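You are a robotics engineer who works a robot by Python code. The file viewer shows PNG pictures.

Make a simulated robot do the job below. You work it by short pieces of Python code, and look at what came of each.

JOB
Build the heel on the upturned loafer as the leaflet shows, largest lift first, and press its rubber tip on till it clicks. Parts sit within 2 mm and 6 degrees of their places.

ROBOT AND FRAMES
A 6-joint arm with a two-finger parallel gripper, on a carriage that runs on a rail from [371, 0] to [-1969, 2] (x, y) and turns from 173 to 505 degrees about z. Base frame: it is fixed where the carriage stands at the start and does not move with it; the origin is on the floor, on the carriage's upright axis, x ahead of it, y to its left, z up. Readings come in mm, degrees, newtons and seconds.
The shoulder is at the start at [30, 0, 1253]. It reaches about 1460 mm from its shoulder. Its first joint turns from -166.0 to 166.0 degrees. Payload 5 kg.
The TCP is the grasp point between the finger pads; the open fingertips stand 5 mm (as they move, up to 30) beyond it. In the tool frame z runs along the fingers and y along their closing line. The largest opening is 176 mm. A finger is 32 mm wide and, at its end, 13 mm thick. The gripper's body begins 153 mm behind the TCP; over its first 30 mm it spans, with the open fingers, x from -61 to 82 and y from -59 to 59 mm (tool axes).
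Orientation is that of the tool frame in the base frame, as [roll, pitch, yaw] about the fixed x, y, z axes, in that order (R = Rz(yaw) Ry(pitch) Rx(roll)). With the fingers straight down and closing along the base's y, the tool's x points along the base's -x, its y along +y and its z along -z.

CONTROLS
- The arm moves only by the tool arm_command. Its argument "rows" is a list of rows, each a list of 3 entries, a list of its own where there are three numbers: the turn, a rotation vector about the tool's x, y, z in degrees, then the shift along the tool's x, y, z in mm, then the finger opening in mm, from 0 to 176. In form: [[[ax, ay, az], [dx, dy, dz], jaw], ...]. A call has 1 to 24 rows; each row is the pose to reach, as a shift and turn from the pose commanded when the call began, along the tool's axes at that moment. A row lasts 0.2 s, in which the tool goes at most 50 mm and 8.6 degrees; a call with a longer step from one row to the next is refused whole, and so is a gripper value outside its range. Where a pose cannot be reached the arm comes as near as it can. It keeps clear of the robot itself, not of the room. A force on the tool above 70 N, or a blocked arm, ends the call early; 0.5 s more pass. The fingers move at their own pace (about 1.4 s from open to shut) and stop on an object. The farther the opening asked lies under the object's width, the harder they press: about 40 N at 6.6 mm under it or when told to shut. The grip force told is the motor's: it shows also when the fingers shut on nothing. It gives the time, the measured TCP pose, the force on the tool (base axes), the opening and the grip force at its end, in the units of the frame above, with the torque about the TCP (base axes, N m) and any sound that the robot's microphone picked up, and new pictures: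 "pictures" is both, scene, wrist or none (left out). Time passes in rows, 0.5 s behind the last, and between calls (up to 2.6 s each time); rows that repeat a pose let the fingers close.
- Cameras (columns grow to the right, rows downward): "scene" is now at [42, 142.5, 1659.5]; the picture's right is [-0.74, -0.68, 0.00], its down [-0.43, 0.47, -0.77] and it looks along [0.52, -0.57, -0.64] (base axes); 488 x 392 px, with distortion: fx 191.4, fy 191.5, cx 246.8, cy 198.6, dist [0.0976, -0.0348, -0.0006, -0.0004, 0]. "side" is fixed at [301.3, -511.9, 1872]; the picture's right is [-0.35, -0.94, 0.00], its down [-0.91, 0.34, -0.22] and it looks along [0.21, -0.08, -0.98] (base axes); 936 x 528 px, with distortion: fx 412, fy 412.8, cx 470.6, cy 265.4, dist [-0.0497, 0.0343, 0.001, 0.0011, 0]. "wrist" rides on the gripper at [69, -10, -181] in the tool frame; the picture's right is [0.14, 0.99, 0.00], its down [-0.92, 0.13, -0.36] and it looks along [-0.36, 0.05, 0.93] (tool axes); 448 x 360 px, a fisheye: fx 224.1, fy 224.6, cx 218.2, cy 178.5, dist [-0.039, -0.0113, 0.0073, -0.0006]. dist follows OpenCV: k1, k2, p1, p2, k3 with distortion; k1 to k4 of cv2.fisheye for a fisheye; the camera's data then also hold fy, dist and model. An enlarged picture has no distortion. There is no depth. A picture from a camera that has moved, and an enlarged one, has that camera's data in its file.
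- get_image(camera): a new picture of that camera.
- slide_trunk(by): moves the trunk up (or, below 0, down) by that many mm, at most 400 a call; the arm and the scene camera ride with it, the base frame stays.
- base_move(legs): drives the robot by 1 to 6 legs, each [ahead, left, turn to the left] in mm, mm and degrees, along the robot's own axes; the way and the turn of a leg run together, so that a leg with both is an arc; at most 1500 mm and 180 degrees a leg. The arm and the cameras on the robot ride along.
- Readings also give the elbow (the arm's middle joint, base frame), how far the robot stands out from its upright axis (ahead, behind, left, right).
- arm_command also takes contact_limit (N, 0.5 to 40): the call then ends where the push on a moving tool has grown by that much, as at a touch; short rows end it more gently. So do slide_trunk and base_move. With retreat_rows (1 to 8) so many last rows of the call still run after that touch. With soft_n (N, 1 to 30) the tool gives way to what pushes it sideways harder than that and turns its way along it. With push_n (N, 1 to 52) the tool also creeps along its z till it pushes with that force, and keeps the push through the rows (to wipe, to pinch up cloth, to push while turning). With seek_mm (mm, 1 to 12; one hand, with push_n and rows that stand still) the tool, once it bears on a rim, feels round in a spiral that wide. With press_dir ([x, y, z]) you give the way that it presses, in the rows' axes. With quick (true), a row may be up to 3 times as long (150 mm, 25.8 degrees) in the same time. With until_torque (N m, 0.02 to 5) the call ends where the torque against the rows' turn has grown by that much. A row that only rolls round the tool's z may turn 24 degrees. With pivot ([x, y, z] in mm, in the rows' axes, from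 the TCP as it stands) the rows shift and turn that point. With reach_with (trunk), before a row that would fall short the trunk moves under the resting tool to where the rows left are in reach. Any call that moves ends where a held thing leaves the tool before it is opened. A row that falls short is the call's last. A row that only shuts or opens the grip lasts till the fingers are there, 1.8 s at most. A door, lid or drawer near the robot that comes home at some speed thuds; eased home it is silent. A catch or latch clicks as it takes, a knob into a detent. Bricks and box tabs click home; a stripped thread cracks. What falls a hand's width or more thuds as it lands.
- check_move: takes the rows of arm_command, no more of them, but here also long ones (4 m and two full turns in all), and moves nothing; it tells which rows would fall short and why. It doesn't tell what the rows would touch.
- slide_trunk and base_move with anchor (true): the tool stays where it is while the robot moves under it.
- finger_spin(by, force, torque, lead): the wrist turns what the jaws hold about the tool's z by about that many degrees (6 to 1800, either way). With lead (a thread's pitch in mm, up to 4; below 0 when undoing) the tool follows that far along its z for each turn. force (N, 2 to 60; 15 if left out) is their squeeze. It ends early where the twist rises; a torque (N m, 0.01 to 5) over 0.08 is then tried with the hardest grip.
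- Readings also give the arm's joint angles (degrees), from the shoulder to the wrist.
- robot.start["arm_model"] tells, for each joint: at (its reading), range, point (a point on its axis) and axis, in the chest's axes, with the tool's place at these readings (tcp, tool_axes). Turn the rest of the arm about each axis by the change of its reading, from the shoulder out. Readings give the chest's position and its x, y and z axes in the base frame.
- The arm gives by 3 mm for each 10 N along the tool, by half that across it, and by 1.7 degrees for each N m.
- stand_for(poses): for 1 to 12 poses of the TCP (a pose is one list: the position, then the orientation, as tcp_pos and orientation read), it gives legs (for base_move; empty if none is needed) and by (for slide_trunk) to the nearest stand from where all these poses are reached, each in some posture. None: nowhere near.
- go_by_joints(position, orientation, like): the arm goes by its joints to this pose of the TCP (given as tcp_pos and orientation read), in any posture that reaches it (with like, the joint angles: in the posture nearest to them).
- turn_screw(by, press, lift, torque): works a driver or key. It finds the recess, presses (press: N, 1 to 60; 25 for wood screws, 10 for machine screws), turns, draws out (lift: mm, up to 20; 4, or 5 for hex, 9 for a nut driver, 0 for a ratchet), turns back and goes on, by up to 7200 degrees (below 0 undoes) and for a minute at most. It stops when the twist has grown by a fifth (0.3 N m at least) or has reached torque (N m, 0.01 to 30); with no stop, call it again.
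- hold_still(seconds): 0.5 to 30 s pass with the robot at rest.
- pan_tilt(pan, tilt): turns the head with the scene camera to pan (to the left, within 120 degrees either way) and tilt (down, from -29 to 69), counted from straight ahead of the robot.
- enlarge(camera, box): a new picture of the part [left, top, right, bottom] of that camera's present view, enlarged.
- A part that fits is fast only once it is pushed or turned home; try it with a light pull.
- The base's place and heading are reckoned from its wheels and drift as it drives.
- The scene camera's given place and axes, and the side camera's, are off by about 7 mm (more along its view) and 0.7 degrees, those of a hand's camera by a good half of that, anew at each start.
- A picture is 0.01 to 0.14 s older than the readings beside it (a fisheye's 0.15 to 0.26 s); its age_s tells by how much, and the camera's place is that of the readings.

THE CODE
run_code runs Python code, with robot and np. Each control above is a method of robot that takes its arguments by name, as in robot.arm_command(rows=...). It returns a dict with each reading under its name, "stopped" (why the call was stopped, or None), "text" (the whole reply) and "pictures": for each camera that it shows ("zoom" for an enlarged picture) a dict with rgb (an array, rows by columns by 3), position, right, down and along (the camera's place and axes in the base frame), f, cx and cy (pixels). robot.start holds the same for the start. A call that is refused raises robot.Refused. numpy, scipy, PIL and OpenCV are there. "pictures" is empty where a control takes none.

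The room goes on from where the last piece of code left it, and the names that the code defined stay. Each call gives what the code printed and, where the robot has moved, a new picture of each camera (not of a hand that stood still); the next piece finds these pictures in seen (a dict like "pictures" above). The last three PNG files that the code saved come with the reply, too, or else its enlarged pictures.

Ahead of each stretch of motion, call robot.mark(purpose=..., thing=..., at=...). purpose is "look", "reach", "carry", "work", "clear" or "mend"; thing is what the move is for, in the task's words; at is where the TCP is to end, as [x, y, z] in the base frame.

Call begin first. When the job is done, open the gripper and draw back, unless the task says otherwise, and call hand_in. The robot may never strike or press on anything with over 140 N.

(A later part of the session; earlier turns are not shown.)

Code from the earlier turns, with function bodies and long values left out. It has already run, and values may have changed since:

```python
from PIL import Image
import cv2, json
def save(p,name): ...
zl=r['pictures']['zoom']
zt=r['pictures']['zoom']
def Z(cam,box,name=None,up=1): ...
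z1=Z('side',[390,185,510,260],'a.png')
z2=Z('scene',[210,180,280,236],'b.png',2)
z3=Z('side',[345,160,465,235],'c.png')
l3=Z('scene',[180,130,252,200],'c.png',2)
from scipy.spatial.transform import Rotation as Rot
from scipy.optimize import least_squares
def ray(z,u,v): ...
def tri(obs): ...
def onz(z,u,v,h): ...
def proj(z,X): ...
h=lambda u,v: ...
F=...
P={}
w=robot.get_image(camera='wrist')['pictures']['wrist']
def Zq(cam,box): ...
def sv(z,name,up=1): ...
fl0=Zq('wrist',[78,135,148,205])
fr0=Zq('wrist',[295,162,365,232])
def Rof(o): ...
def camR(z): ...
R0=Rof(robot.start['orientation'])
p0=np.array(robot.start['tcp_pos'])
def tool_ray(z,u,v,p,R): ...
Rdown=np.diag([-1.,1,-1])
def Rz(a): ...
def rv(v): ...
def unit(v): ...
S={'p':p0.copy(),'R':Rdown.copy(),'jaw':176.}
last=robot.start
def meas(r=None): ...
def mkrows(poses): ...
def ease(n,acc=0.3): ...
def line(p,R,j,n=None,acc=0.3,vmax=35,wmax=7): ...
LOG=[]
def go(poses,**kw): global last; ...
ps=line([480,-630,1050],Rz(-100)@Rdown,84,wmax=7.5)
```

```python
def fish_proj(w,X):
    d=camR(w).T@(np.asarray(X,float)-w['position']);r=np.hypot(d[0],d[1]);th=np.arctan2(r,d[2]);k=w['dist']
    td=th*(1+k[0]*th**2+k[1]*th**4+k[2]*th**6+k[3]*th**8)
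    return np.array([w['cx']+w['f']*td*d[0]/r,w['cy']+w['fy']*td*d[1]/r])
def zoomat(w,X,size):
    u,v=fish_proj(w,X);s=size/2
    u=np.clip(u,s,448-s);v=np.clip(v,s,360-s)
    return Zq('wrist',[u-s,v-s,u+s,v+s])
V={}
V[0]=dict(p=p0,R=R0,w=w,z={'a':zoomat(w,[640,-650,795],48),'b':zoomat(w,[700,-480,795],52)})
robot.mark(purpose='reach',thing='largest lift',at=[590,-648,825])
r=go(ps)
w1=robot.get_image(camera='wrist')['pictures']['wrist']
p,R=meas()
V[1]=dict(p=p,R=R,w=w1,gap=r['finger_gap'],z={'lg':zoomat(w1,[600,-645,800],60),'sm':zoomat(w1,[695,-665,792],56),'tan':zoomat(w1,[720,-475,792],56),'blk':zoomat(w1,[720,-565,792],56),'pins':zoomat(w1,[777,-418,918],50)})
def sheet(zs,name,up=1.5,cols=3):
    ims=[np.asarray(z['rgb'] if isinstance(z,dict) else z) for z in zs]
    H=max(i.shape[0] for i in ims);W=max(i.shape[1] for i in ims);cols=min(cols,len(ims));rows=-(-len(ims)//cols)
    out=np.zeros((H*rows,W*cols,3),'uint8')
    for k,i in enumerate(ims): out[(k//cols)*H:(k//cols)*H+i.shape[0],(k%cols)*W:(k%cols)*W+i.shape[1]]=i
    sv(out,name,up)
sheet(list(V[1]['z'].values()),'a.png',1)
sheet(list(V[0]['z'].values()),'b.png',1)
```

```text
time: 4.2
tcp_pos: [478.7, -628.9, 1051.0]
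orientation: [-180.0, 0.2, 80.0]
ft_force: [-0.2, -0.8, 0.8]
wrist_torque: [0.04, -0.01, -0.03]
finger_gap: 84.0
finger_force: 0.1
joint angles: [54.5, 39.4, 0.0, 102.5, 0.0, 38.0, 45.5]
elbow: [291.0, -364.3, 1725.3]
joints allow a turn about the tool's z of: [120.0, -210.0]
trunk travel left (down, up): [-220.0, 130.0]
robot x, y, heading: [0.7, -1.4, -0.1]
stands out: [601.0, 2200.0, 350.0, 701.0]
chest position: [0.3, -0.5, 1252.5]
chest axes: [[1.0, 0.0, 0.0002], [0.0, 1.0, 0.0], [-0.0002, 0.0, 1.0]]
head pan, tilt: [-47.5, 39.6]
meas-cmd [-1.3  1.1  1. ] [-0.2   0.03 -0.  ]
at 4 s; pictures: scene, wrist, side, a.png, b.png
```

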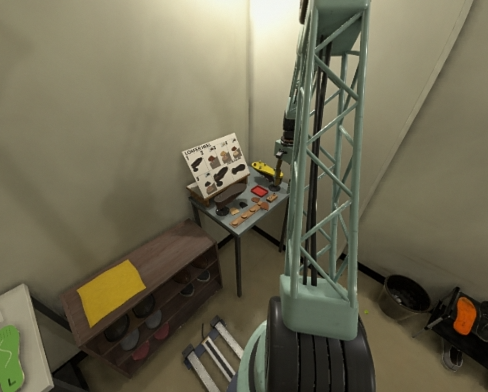

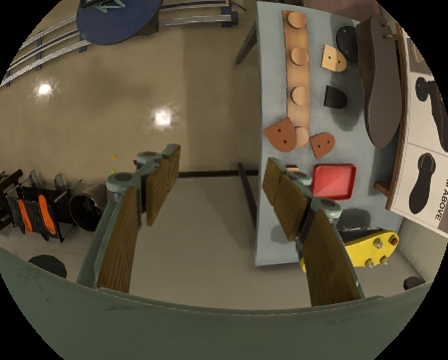

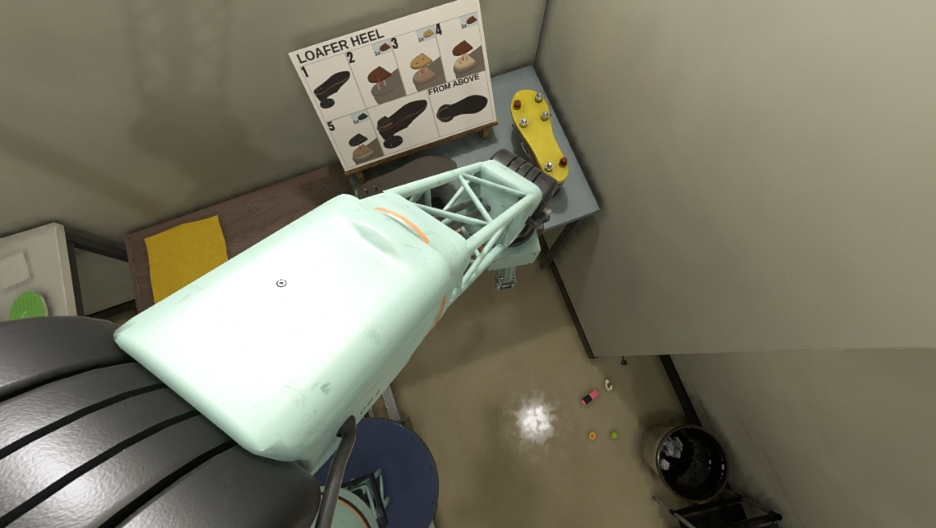

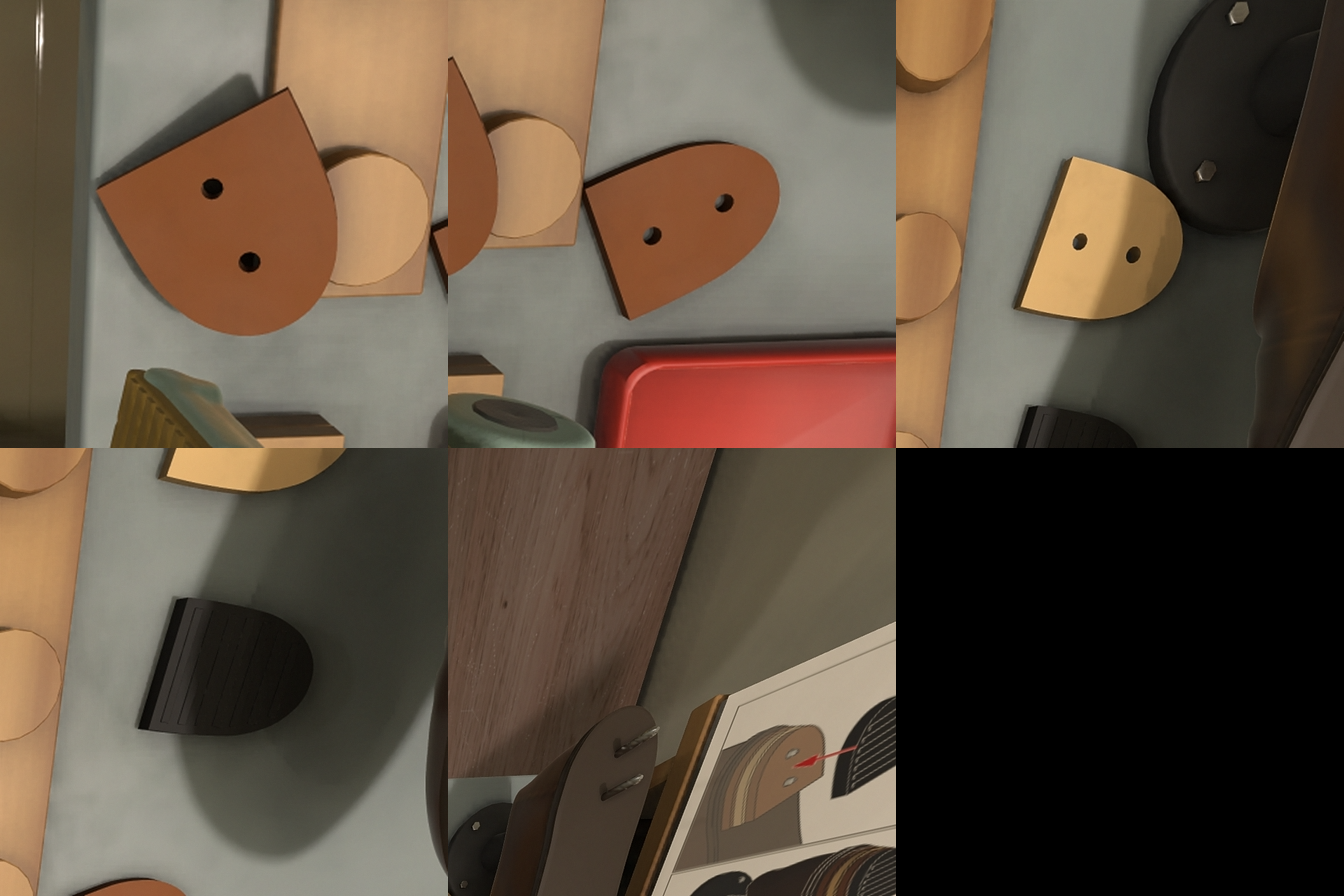

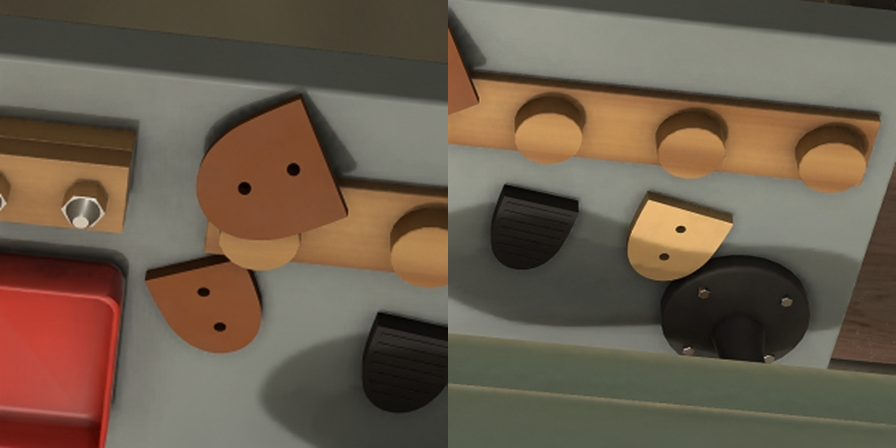

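```python
rr=robot.get_image(camera='wrist');print(rr.keys(),rr['text'])
with np.printoptions(precision=4):
    for k in V:
        v=V[k];print(v['R'].T@(v['w']['position']-v['p']));print(v['R'].T@camR(v['w']))
    print(w1['position'],rr['pictures']['wrist']['position'],V[1]['z']['pins']['position'])
from scipy.ndimage import map_coordinates, gaussian_filter
def samp(img,U,Vv):
    return np.stack([map_coordinates(img[...,c].astype(float),[Vv,U],order=1,mode='nearest') for c in range(3)],-1)
def hole(z,u,v,r):
    img=z['rgb']
    for it in range(3):
        pts=[]
        for a in np.linspace(0,2*np.pi,48,endpoint=False):
            t=np.arange(1.6*r+2,0,-0.1);c=samp(img,u+t*np.cos(a),v+t*np.sin(a))
            ref=c[:15].mean(0);d=np.linalg.norm(c-ref,axis=1)
            i0=np.argmax(d>0.2*np.linalg.norm(ref))
            if i0==0: continue
            lev=d[i0:i0+18].max()/2
            i=np.argmax(d>lev);pts.append([u+t[i]*np.cos(a),v+t[i]*np.sin(a)])
        pts=np.array(pts,np.float32)
        (u,v),ax,an=cv2.fitEllipse(pts)
    return u,v,ax
OBS=[] # (view, zoom, name, u, v, sigma px)
def addh(view,z,name,u,v,r,s=0.4):
    a,b,ax=hole(z,u,v,r);print(view,name,round(a,1),round(b,1),np.array(ax));OBS.append((view,z,name,a,b,s))
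for n in ['tan_h1','tan_h2','sm_h1','sm_h2','lg_h1','lg_h2']:
    addh('side',z1,n,*F[n][0][1:],7.5);addh('scene',z2,n,*F[n][1][1:],2.8)
a=V[0]['z']['a'];b=V[0]['z']['b']
for z,n,u,v,r_ in [(a,'lg_h1',244,188,6.5),(a,'lg_h2',293,169,6.5),(a,'sm_h1',220,327,5.5),(a,'sm_h2',203,292,5.5),(b,'tan_h1',216,257,4.5),(b,'tan_h2',232,229,4.5)]: addh(0,z,n,u,v,r_)
zz=V[1]['z']
for z,n,u,v,r_ in [(zz['lg'],'lg_h1',249,261,11),(zz['lg'],'lg_h2',212,188,11),(zz['sm'],'sm_h1',276,202,9),(zz['sm'],'sm_h2',204,235,9),(zz['tan'],'tan_h1',237,255,8),(zz['tan'],'tan_h2',184,241,8)]: addh(1,z,n,u,v,r_)
fl1=Zq('wrist',[130,138,192,200]); fr1=Zq('wrist',[255,150,317,212])
sheet([fl1,fr1],'a.png',2)
sheet([zz['lg'],zz['sm'],zz['tan'],zz['blk']],'b.png',2,2)
pz=Zq('wrist',[372,18,402,48]);V[1]['z']['pins2']=pz;sv(pz,'c.png',2)
```

```text
dict_keys(['stopped', 'text', 'taken', 'pictures']) taken
[  69.5      -9.4161 -181.0838]
[[ 0.1367 -0.9231 -0.3594]
 [ 0.9906  0.1267  0.0517]
 [-0.0022 -0.363   0.9317]]
[  69.0688  -10.1567 -179.5422]
[[ 0.1397 -0.9232 -0.3581]
 [ 0.9902  0.1299  0.0515]
 [-0.0011 -0.3618  0.9323]]
[ 480.8 -558.5 1230.3] [ 480.8 -558.5 1230.3] [ 480.8 -558.5 1230.3]
side tan_h1 171.5 202.0 [14.01 14.99]
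scene tan_h1 159.1 208.3 [3.83 5.94]
side tan_h2 176.9 259.9 [14.17 15.1 ]
scene tan_h2 172.4 223.0 [3.94 5.71]
side sm_h1 614.0 110.2 [14.2  14.94]
scene sm_h1 302.9 132.8 [3.29 5.21]
side sm_h2 657.2 150.7 [13.98 15.08]
scene sm_h2 325.9 137.6 [3.25 5.28]
side lg_h1 702.4 336.8 [14.9  15.22]
scene lg_h1 383.4 170.0 [3.75 5.76]
side lg_h2 661.5 384.0 [14.96 15.06]
scene lg_h2 378.9 188.3 [4.   5.79]
0 lg_h1 244.1 188.0 [12.71 12.99]
0 lg_h2 293.0 169.1 [12.75 12.98]
0 sm_h1 219.4 326.6 [ 9.05 11.87]
0 sm_h2 203.2 291.6 [ 8.98 12.28]
0 tan_h1 215.8 256.3 [6.94 9.88]
0 tan_h2 232.3 228.9 [ 6.91 10.03]
1 lg_h1 249.1 261.9 [20.04 21.76]
1 lg_h2 211.8 188.4 [20.47 21.9 ]
1 sm_h1 275.7 202.6 [16.65 20.11]
1 sm_h2 203.8 235.6 [16.51 19.72]
1 tan_h1 236.9 254.4 [13.17 17.4 ]
1 tan_h2 183.4 241.3 [13.26 17.51]
at 4 s; pictures: a.png, b.png, c.png
```

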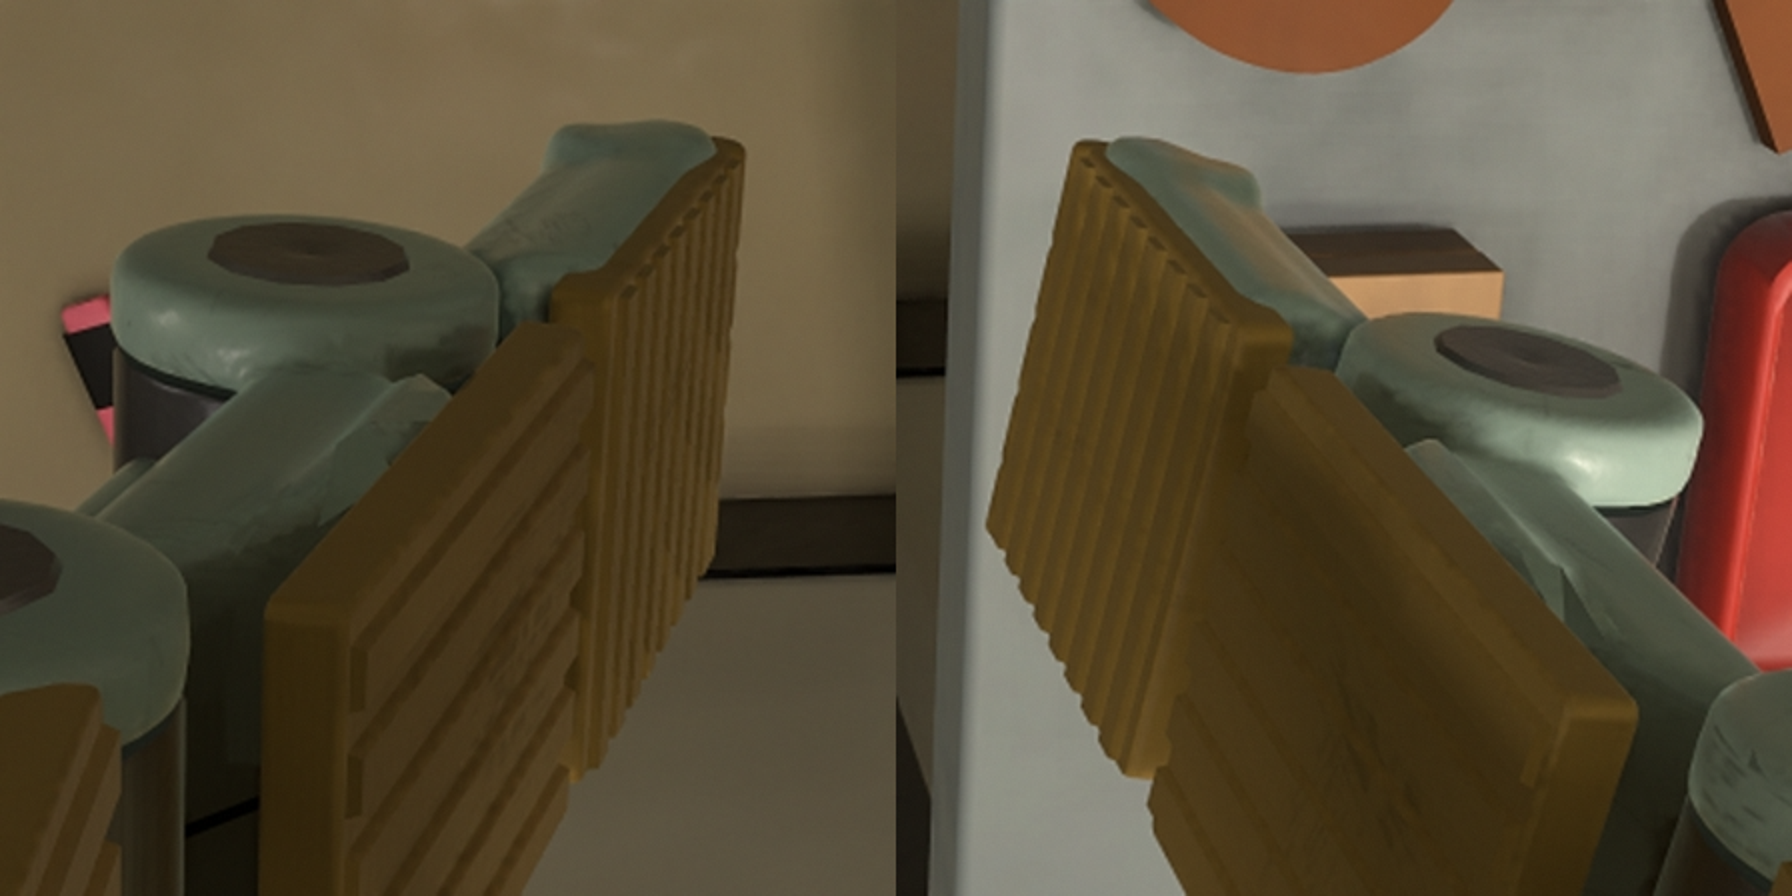

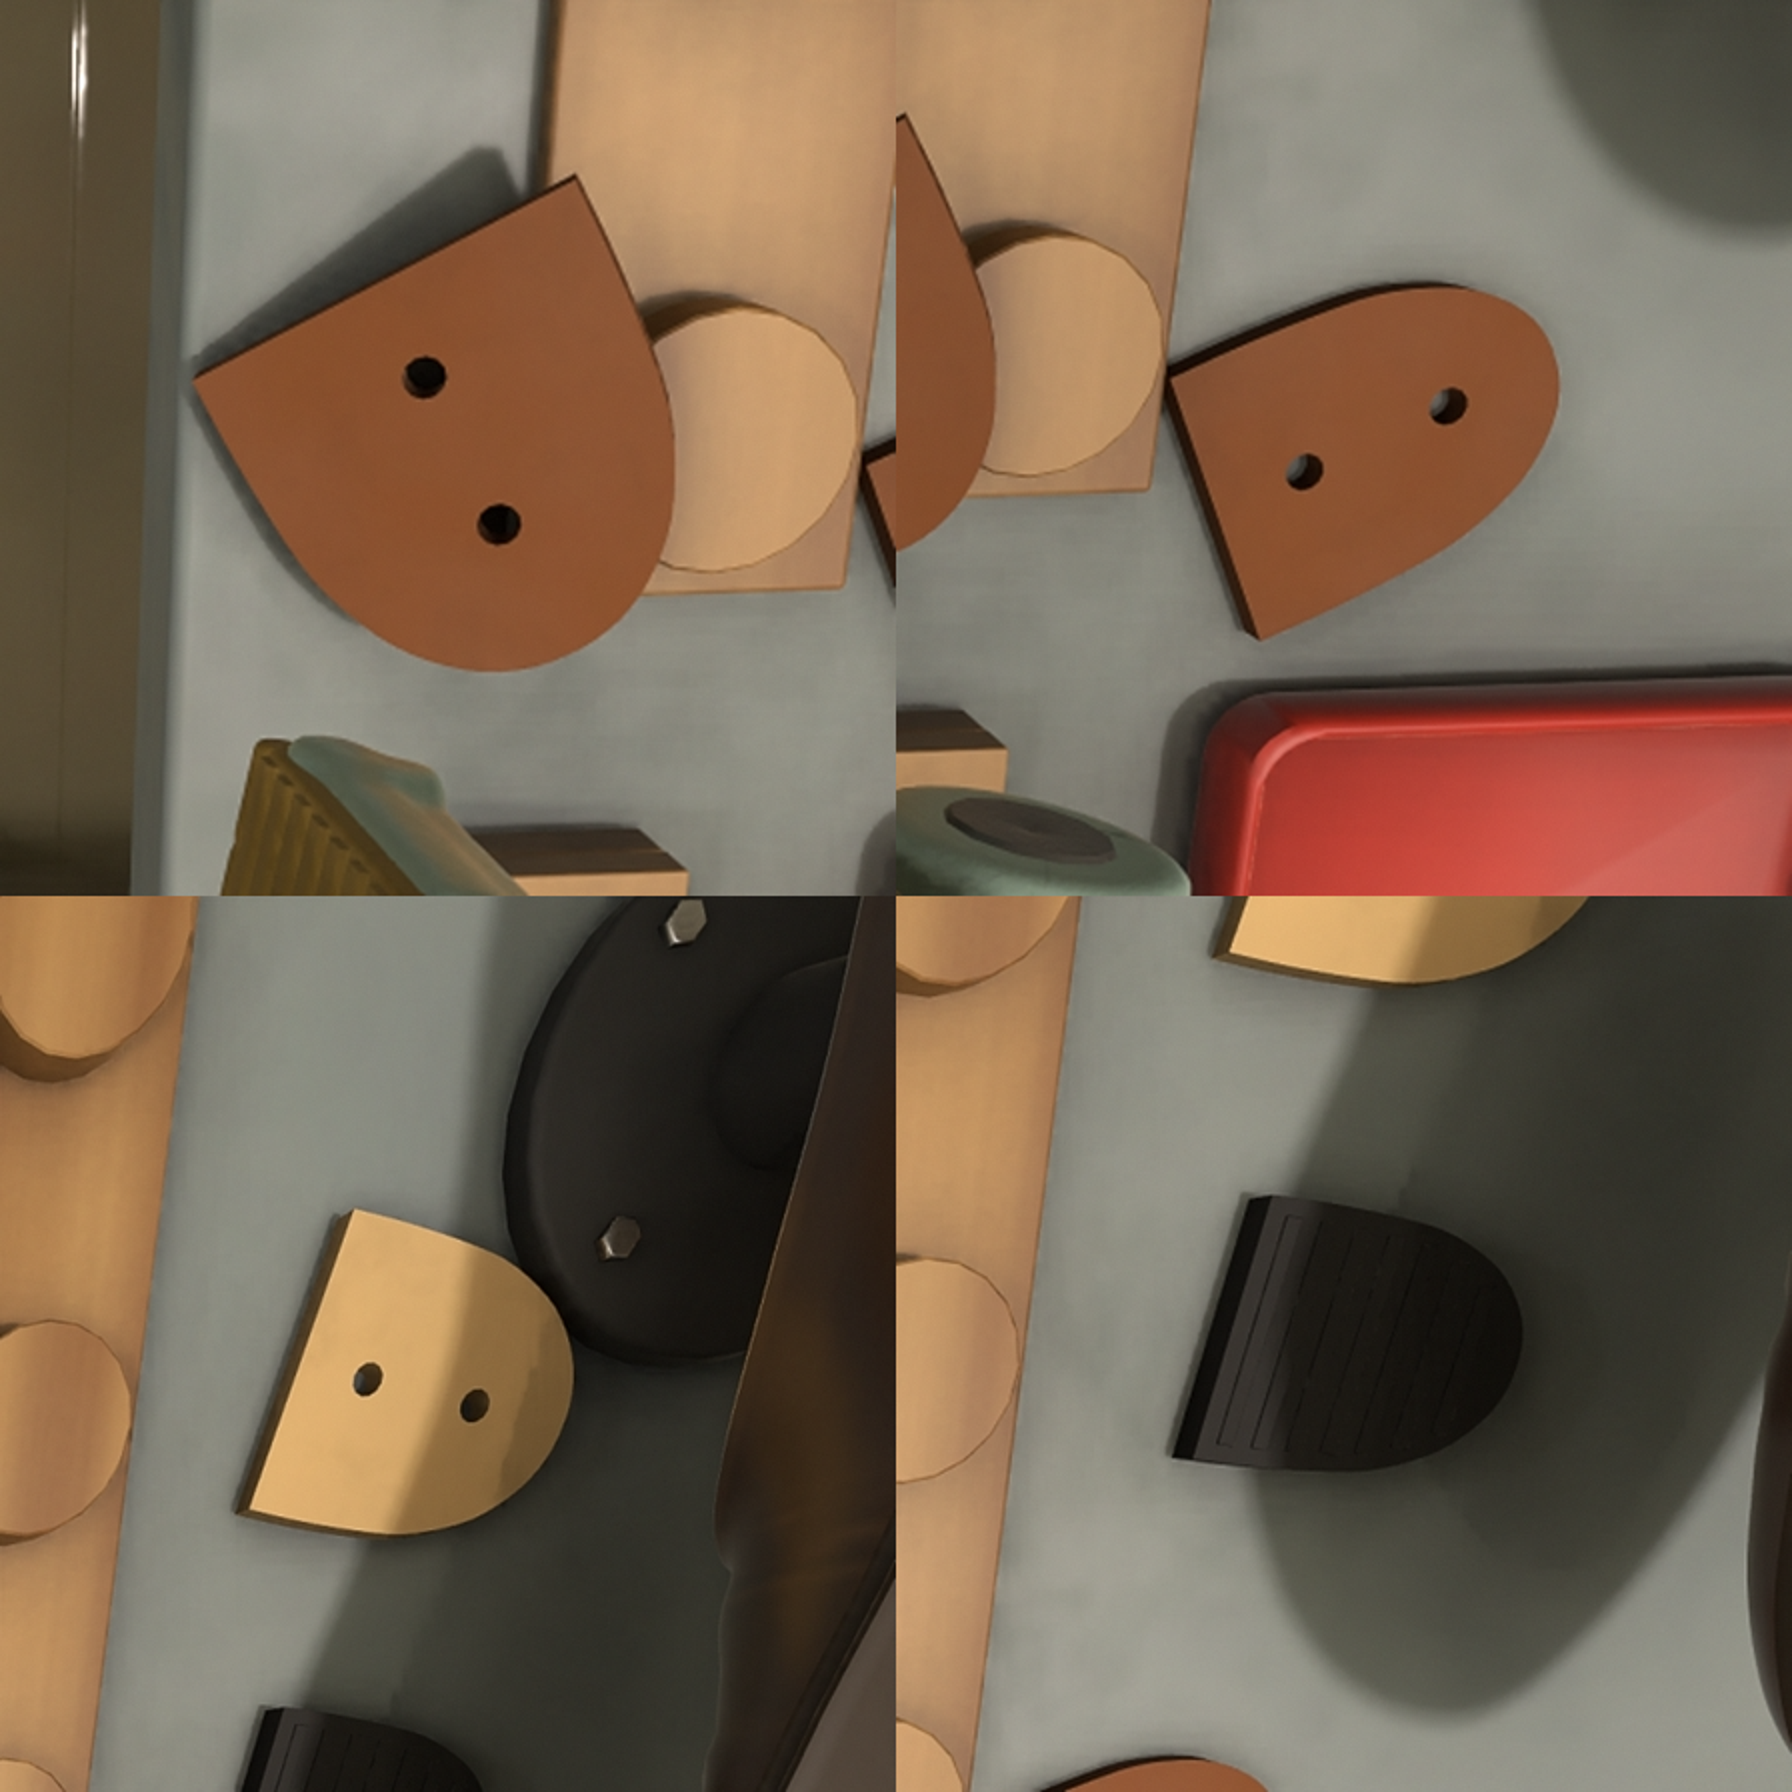

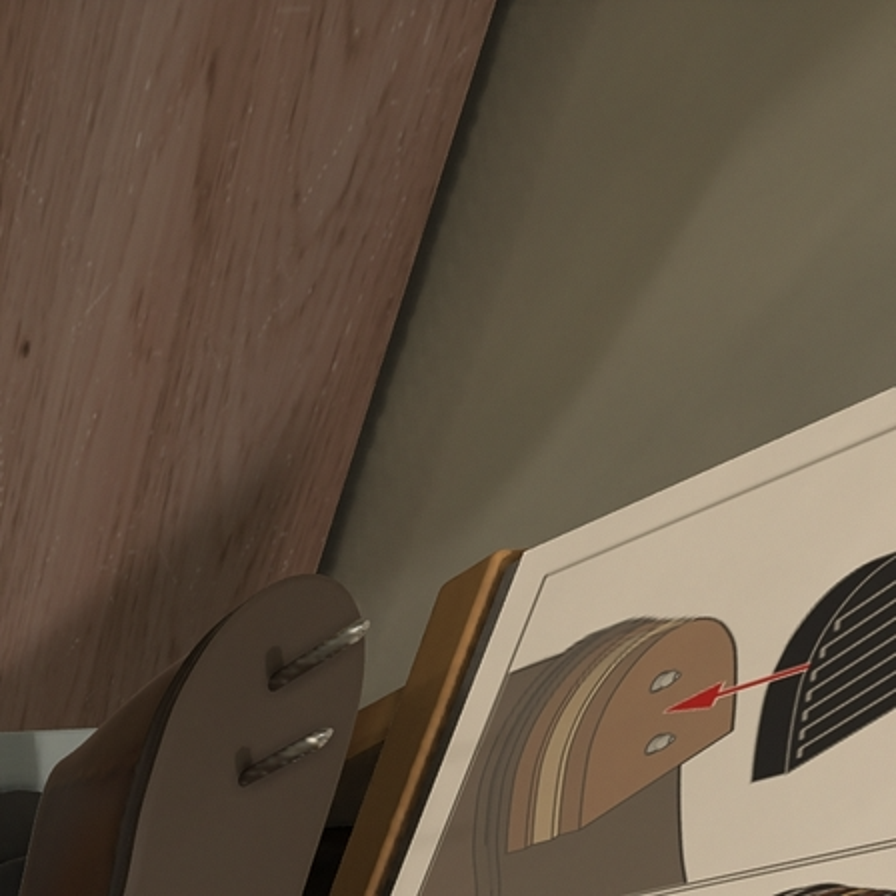

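```python
def add(view,z,name,uv,s=1.0): OBS.append((view,z,name,uv[0],uv[1],s))
for n in ['tan_c1','tan_c2','blk_c1','blk_c2','sm_c1','sm_c2','lg_c1','lg_c2','p1t','p2t','p1b','p2b']:
    add('side',F[n][0][0],n,F[n][0][1:],1.5);add('scene',z2,n,F[n][1][1:],1.0)
for k,n,uv in [('lg','lg_c2',(194,381)),('lg','lg_c1',(575,179)),('sm','sm_c1',(275,380)),('sm','sm_c2',(365,639)),('tan','tan_c1',(354,314)),('tan','tan_c2',(249,613)),('blk','blk_c1',(375,299)),('blk','blk_c2',(298,563)),('pins2','p1t',(369,624)),('pins2','p1b',(277,684)),('pins2','p2t',(333,732)),('pins2','p2b',(247,779))]:
    add(1,zz[k],n,h(*uv),1.0 if k!='pins2' else 1.5)
FO=[] # zoom,gap,side,xsign,u,v
for z,g,s,pts in [(fl0,175.8,-1,[(657,220),(663,553)]),(fr0,175.8,1,[(256,187),(161,473)]),(fl1,84,-1,[(745,146),(714,561)]),(fr1,84,1,[(178,146),(90,524)])]:
    for xs,uv in zip((1,-1),pts): FO.append((z,g,s,xs,*h(*uv)))
def mount():
    t=np.mean([v['R'].T@(v['w']['position']-v['p']) for v in V.values()]+[[69,-10,-181]]*2,0)
    Rm=Rot.from_matrix([v['R'].T@camR(v['w']) for v in V.values()]).mean().as_matrix()
    return t,Rm
def orth(M): return Rot.from_matrix(M).as_matrix()
CAL={}
def BA(verbose=True,sp=0.15,sr=0.02):
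    names=sorted({o[2] for o in OBS});views=sorted({o[0] for o in OBS if not isinstance(o[0],str)});gaps=sorted({f[1] for f in FO})
    Mt,MR=mount()
    x0=np.r_[np.zeros(18),np.zeros(6*len(views)),np.concatenate([P[n] for n in names]),[15.]*len(gaps),16,0]
    cR={id(o[1]):orth(camR(o[1])) for o in OBS}
    def unpack(x):
        d={'wrist':x[:6],'side':x[6:12],'scene':x[12:18]};i=18
        dv={v:x[i+6*k:i+6*k+6] for k,v in enumerate(views)};i+=6*len(views)
        pts={n:x[i+3*k:i+3*k+3] for k,n in enumerate(names)};i+=3*len(names)
        zt={g:x[i+k] for k,g in enumerate(gaps)}
        return d,dv,pts,zt,x[-2],x[-1]
    def res(x):
        d,dv,pts,zt,a,e=unpack(x);out=[]
        T={k:(d[k][:3],rv(d[k][3:])) for k in ('side','scene')}
        for v in views: q=d['wrist']+dv[v];T[v]=(q[:3],rv(q[3:]))
        for v,z,n,u,vv,s in OBS:
            c=T[v][1].T@(cR[id(z)].T@(pts[n]-z['position'])-T[v][0])
            out+=[(z['cx']+z['f']*c[0]/c[2]-u)/s,(z['cy']+z['f']*c[1]/c[2]-vv)/s]
        Rw=rv(d['wrist'][3:])
        for z,g,s,xs,u,vv in FO:
            c=Rw.T@(MR.T@(np.array([xs*a,s*(g/2+e),zt[g]])-Mt)-d['wrist'][:3])
            out+=[(z['cx']+z['f']*c[0]/c[2]-u)/1.5,(z['cy']+z['f']*c[1]/c[2]-vv)/1.5]
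        out+=list(d['wrist']/[4,4,5,.4,.4,.4])+list(d['side']/[7,7,12,.7,.7,.7])+list(d['scene']/[7,7,12,.7,.7,.7])
        for v in views: out+=list(dv[v]/([sp]*3+[sr]*3))
        out+=[(a-16)/1,e/1.,(zt[175.8]-4.5)/2]
        return np.array(out)
    s=least_squares(res,x0,loss='soft_l1',f_scale=2)
    d,dv,pts,zt,a,e=unpack(s.x);sd=unpack(np.sqrt(np.diag(np.linalg.inv(s.jac.T@s.jac))))
    P.update({k:v.copy() for k,v in pts.items()});CAL.update(d=d,dv=dv,Mt=Mt,MR=MR,zt=zt)
    if verbose:
        for k in d: print(k,d[k],sd[0][k])
        for k in dv: print(k,dv[k])
        for n in names: print(n,pts[n],sd[2][n])
        print({g:(round(zt[g],2),round(sd[3][g],2)) for g in zt},a,e)
        rs=s.fun[:2*len(OBS)].reshape(-1,2);print('rms',np.sqrt((rs**2).mean()))
        for o,q in zip(OBS,rs):
            if np.abs(q).max()>2:print('out',o[0],o[2],q)
        print('finger res',s.fun[2*len(OBS):2*len(OBS)+2*len(FO)])
BA()
```

```text
wrist [-5.21  0.87  3.93  0.02  0.16 -0.06] [0.26 0.73 1.91 0.05 0.05 0.07]
side [-3.87 -0.8   3.6   0.11 -0.3  -0.13] [3.44 3.71 3.   0.2  0.18 0.08]
scene [ 3.47  6.45  9.02  0.42 -0.08 -0.45] [4.67 4.48 4.11 0.2  0.21 0.14]
0 [ 0.01  0.01 -0.02 -0.    0.01 -0.01]
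1 [-0.    0.    0.02  0.   -0.    0.01]
blk_c1 [ 698.63 -531.78  807.69] [1.11 0.65 2.71]
blk_c2 [ 692.19 -575.83  806.76] [1.16 0.63 2.84]
lg_c1 [ 607.91 -601.41  822.64] [0.76 0.53 2.7 ]
lg_c2 [ 560.4  -629.55  806.53] [0.6  0.55 2.73]
lg_h1 [ 602.36 -649.21  819.21] [0.48 0.43 2.15]
lg_h2 [ 590.89 -628.4   816.64] [0.46 0.42 2.15]
p1b [ 773.01 -401.66  914.96] [1.43 1.   2.48]
p1t [ 772.63 -401.72  938.16] [1.4  0.99 2.39]
p2b [ 772.64 -425.44  915.3 ] [1.42 0.94 2.5 ]
p2t [ 772.56 -425.46  938.23] [1.41 0.93 2.42]
sm_c1 [ 660.16 -645.36  806.18] [1.04 0.68 2.88]
sm_c2 [ 680.16 -689.19  806.55] [1.16 0.83 2.96]
sm_h1 [ 705.15 -651.02  806.4 ] [0.78 0.53 2.28]
sm_h2 [ 683.52 -661.09  806.28] [0.71 0.51 2.24]
tan_c1 [ 697.24 -441.15  806.07] [1.06 0.84 2.6 ]
tan_c2 [ 685.51 -492.96  805.06] [1.05 0.72 2.68]
tan_h1 [ 728.83 -475.91  806.64] [0.98 0.71 2.42]
tan_h2 [ 705.54 -470.48  806.69] [0.9 0.7 2.4]
{84: (np.float64(26.85), np.float64(2.04)), 175.8: (np.float64(3.4), np.float64(1.91))} 15.688631789328042 0.03189083145979886
rms 0.4489187301576603
finger res [-0.15  0.44 -0.2   0.09  0.04 -0.2  -0.42 -0.37  0.54  0.36 -0.31 -1.08  0.25 -0.6  -0.07  1.24]
at 4 s; pictures: none, as the robot has not moved
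```

```python
def cor(z,cam='wrist',view=None):
    q=CAL['d'][cam]+(CAL['dv'][view] if view in CAL['dv'] else 0)
    Rc=orth(camR(z));R2=Rc@rv(q[3:]);o=dict(z)
    o.update(position=z['position']+Rc@q[:3],right=R2[:,0],down=R2[:,1],along=R2[:,2]);return o
def onplane(z,u,v,X0,n):
    p,d=ray(z,u,v);return p+d*((X0-p)@n)/(d@n)
def partframe(n,flat=False):
    pts=np.array([P[n+k] for k in('_h1','_h2','_c1','_c2')])
    nn=np.linalg.svd(pts-pts.mean(0))[2][2];nn*=np.sign(nn[2])
    if flat: nn=np.array([0,0,1.])
    a=pts[0]-pts[1];a=unit(a-nn*(a@nn))
    return (pts[0]+pts[1])/2,np.stack([a,np.cross(nn,a),nn],1)
def ortho(z,c,Rf,half=45,sc=8,grid=10,gain=1):
    g=(np.arange(int(2*half*sc))+.0)/sc-half
    X,Y=np.meshgrid(g,-g);W=c+X[...,None]*Rf[:,0]+Y[...,None]*Rf[:,1]
    uv=proj(z,W).astype(np.float32)
    im=cv2.remap(np.ascontiguousarray(z['rgb']),uv[...,0],uv[...,1],cv2.INTER_CUBIC)
    if gain!=1: im=(255*(im/255.)**(1/gain)).astype('uint8')
    if grid:
        for i in np.arange(-(half//grid)*grid,half+1,grid):
            for j in np.arange(-(half//grid)*grid,half+1,grid):
                cv2.circle(im,(int((i+half)*sc),int((j+half)*sc)),2 if i==j==0 else 1,(0,255,255),-1)
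    return im
ims=[]
for n in('lg','tan','sm'):
    c,Rf=partframe(n,n!='lg');print(n,c,Rf[:,0],Rf[:,2],[Rf.T@(P[n+k]-c) for k in('_h1','_c1','_c2')])
    ims.append(ortho(cor(zz[n]),c,Rf))
e=unit((P['blk_c1']-P['blk_c2'])*[1,1,0]);Rb=np.stack([np.cross(e,[0,0,1]),e,[0,0,1]],1);cb=(P['blk_c1']+P['blk_c2'])/2+Rb[:,0]*26.5
ims.append(ortho(cor(zz['blk']),cb,Rb,gain=1.8));print(cb,Rb[:,0])
sheet(ims,'a.png',1,2)
sv(ortho(cor(zt,'side'),np.array([690,-560,806.]),np.eye(3),half=190,sc=3,grid=50),'b.png')
```

```text
lg [ 596.62 -638.8   817.92] [ 0.48 -0.87  0.12] [-0.3  -0.03  0.95] [array([11.95, -0.  , -0.18]), array([-26.63,  28.95,  -0.16]), array([-26.68, -28.57,  -0.16])]
tan [ 717.19 -473.2   806.67] [ 0.97 -0.23  0.  ] [0. 0. 1.] [array([11.96,  0.  , -0.02]), array([-26.71,  26.68,  -0.6 ]), array([-26.36, -26.44,  -1.61])]
sm [ 694.34 -656.06  806.34] [0.91 0.42 0.  ] [0. 0. 1.] [array([11.93, -0.  ,  0.06]), array([-26.47,  24.12,  -0.16]), array([-26.84, -24.05,   0.21])]
[ 721.63 -557.64  807.23] [ 0.99 -0.14  0.  ]
at 4 s; pictures: a.png, b.png
```

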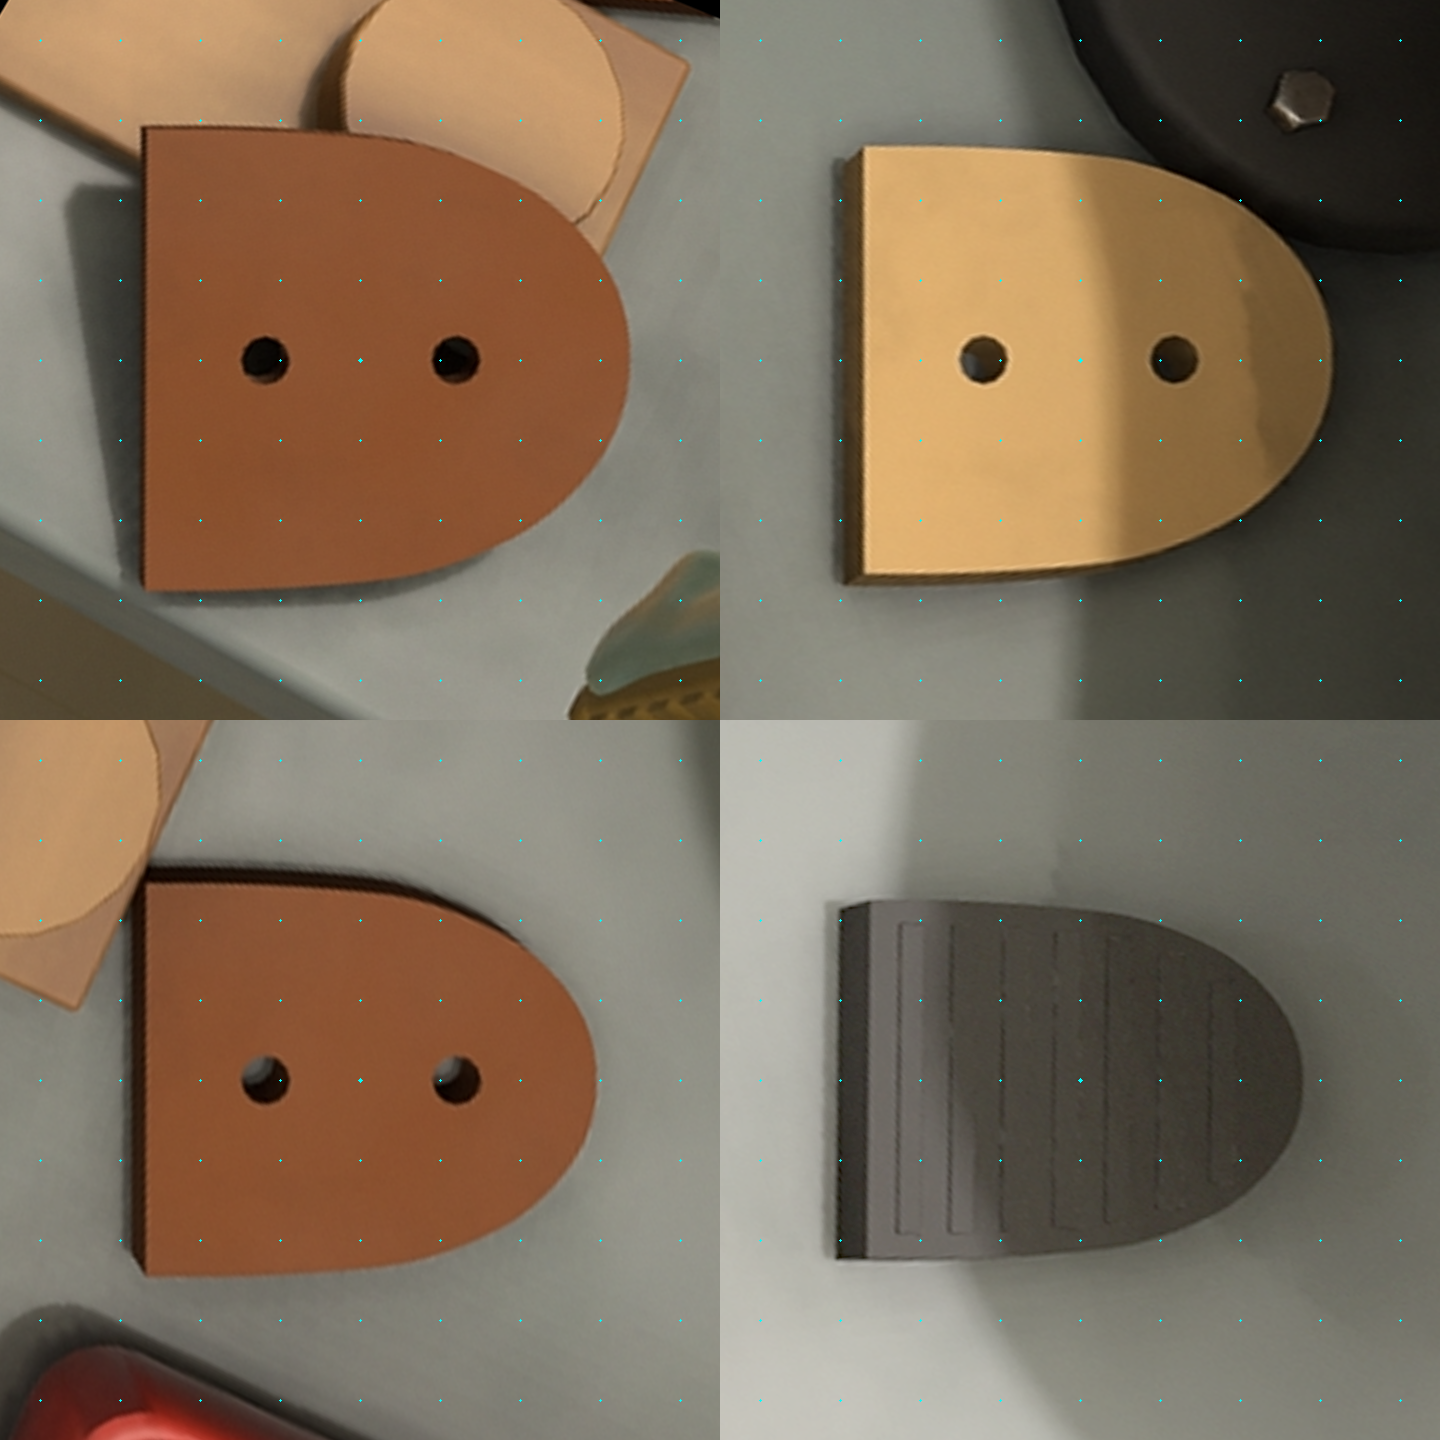

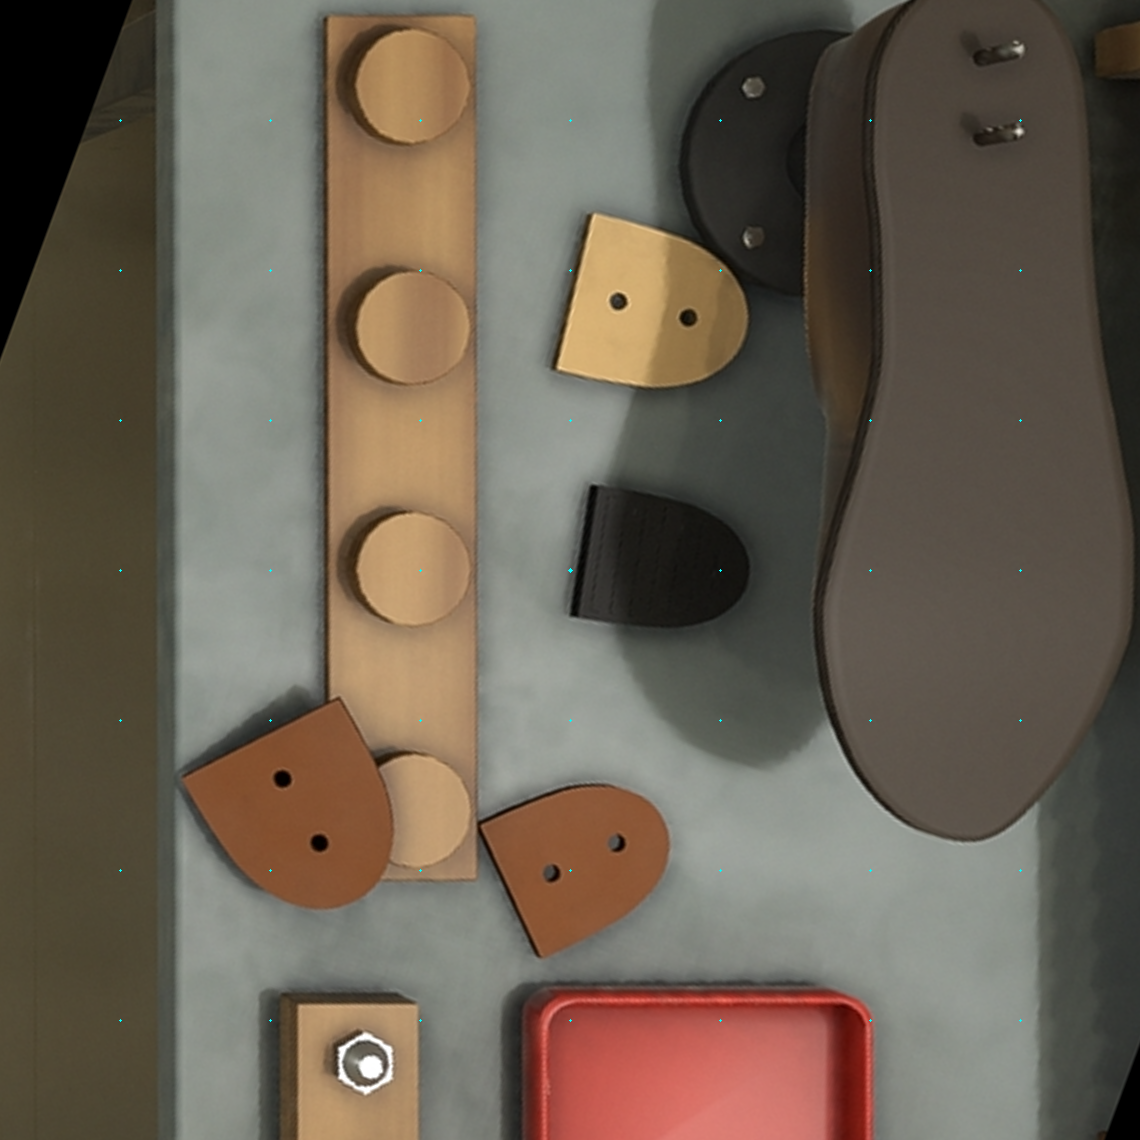

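```python
def toolpose(w):
    R=orth(camR(w))@CAL['MR'].T
    return w['position']-R@CAL['Mt'],R
def look(k,targets):
    w=robot.get_image(camera='wrist')['pictures']['wrist'];p,R=meas()
    wc=cor(w)
    V[k]=dict(p=p,R=R,w=w,gap=last['finger_gap'],z={n:zoomat(wc,X,s) for n,(X,s) in targets.items()})
    pt,Rt=toolpose(w);print('view',k,'tool',pt,'cam-cmd',pt-S['p'],Rot.from_matrix(Rt@S['R'].T).as_rotvec(degrees=True),'cam-read',pt-p)
    return V[k]['z']
ZT=28.0
c,Rf=partframe('lg');a_,b_,n_=Rf.T
Rg=np.stack([b_,a_,-n_],1);pg=c+a_*3.45+b_*2+n_*(ZT-5.5)
print(pg, toolpose(w1)[0])
ps=line(pg+n_*50,Rg,72,vmax=28,wmax=6.5);print(len(ps),robot.check_move(rows=mkrows(ps))['text'])
robot.mark(purpose='reach',thing='largest lift',at=pg.tolist())
go(ps)
zz=look(2,{'lg':(c,76),'sm':([694,-656,806],66),'tan':([717,-473,806],60),'blk':([721,-557,808],60),'pins':([772,-413,926],56)})
sheet(list(zz.values()),'a.png',1)
sv(zz['lg'],'b.png',2)
sv(Zq('scene',[240,175,302,225]),'c.png',2)
```

```text
[ 593.09 -641.57  840.33] [ 478.43 -628.8  1049.84]
11 every row is in reach
time: 6.9
tcp_pos: [579.2, -644.1, 889.2]
orientation: [172.9, -16.2, 30.7]
ft_force: [0.2, 0.3, -0.3]
wrist_torque: [-0.07, 0.05, 0.02]
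finger_gap: 72.1
finger_force: 0.0
joint angles: [55.7, 52.9, 0.0, 101.0, 42.8, 23.4, 55.6]
elbow: [336.1, -449.7, 1607.0]
joints allow a turn about the tool's z of: [120.0, -230.0]
trunk travel left (down, up): [-220.0, 130.0]
robot x, y, heading: [0.7, -1.4, -0.1]
stands out: [623.0, 2200.0, 350.0, 722.0]
chest position: [0.6, -0.4, 1252.5]
chest axes: [[1.0, 0.0001, 0.0], [-0.0001, 1.0, -0.0001], [0.0, 0.0001, 1.0]]
head pan, tilt: [-47.5, 39.6]
meas-cmd [ 1.29 -0.89  1.26] [0.11 0.14 0.07]
view 2 tool [ 577.15 -642.16  888.81] cam-cmd [-0.76  1.04  0.87] [ 0.15  0.12 -0.04] cam-read [-2.05  1.94 -0.39]
at 7 s; pictures: scene, wrist, side, a.png, b.png, c.png
```

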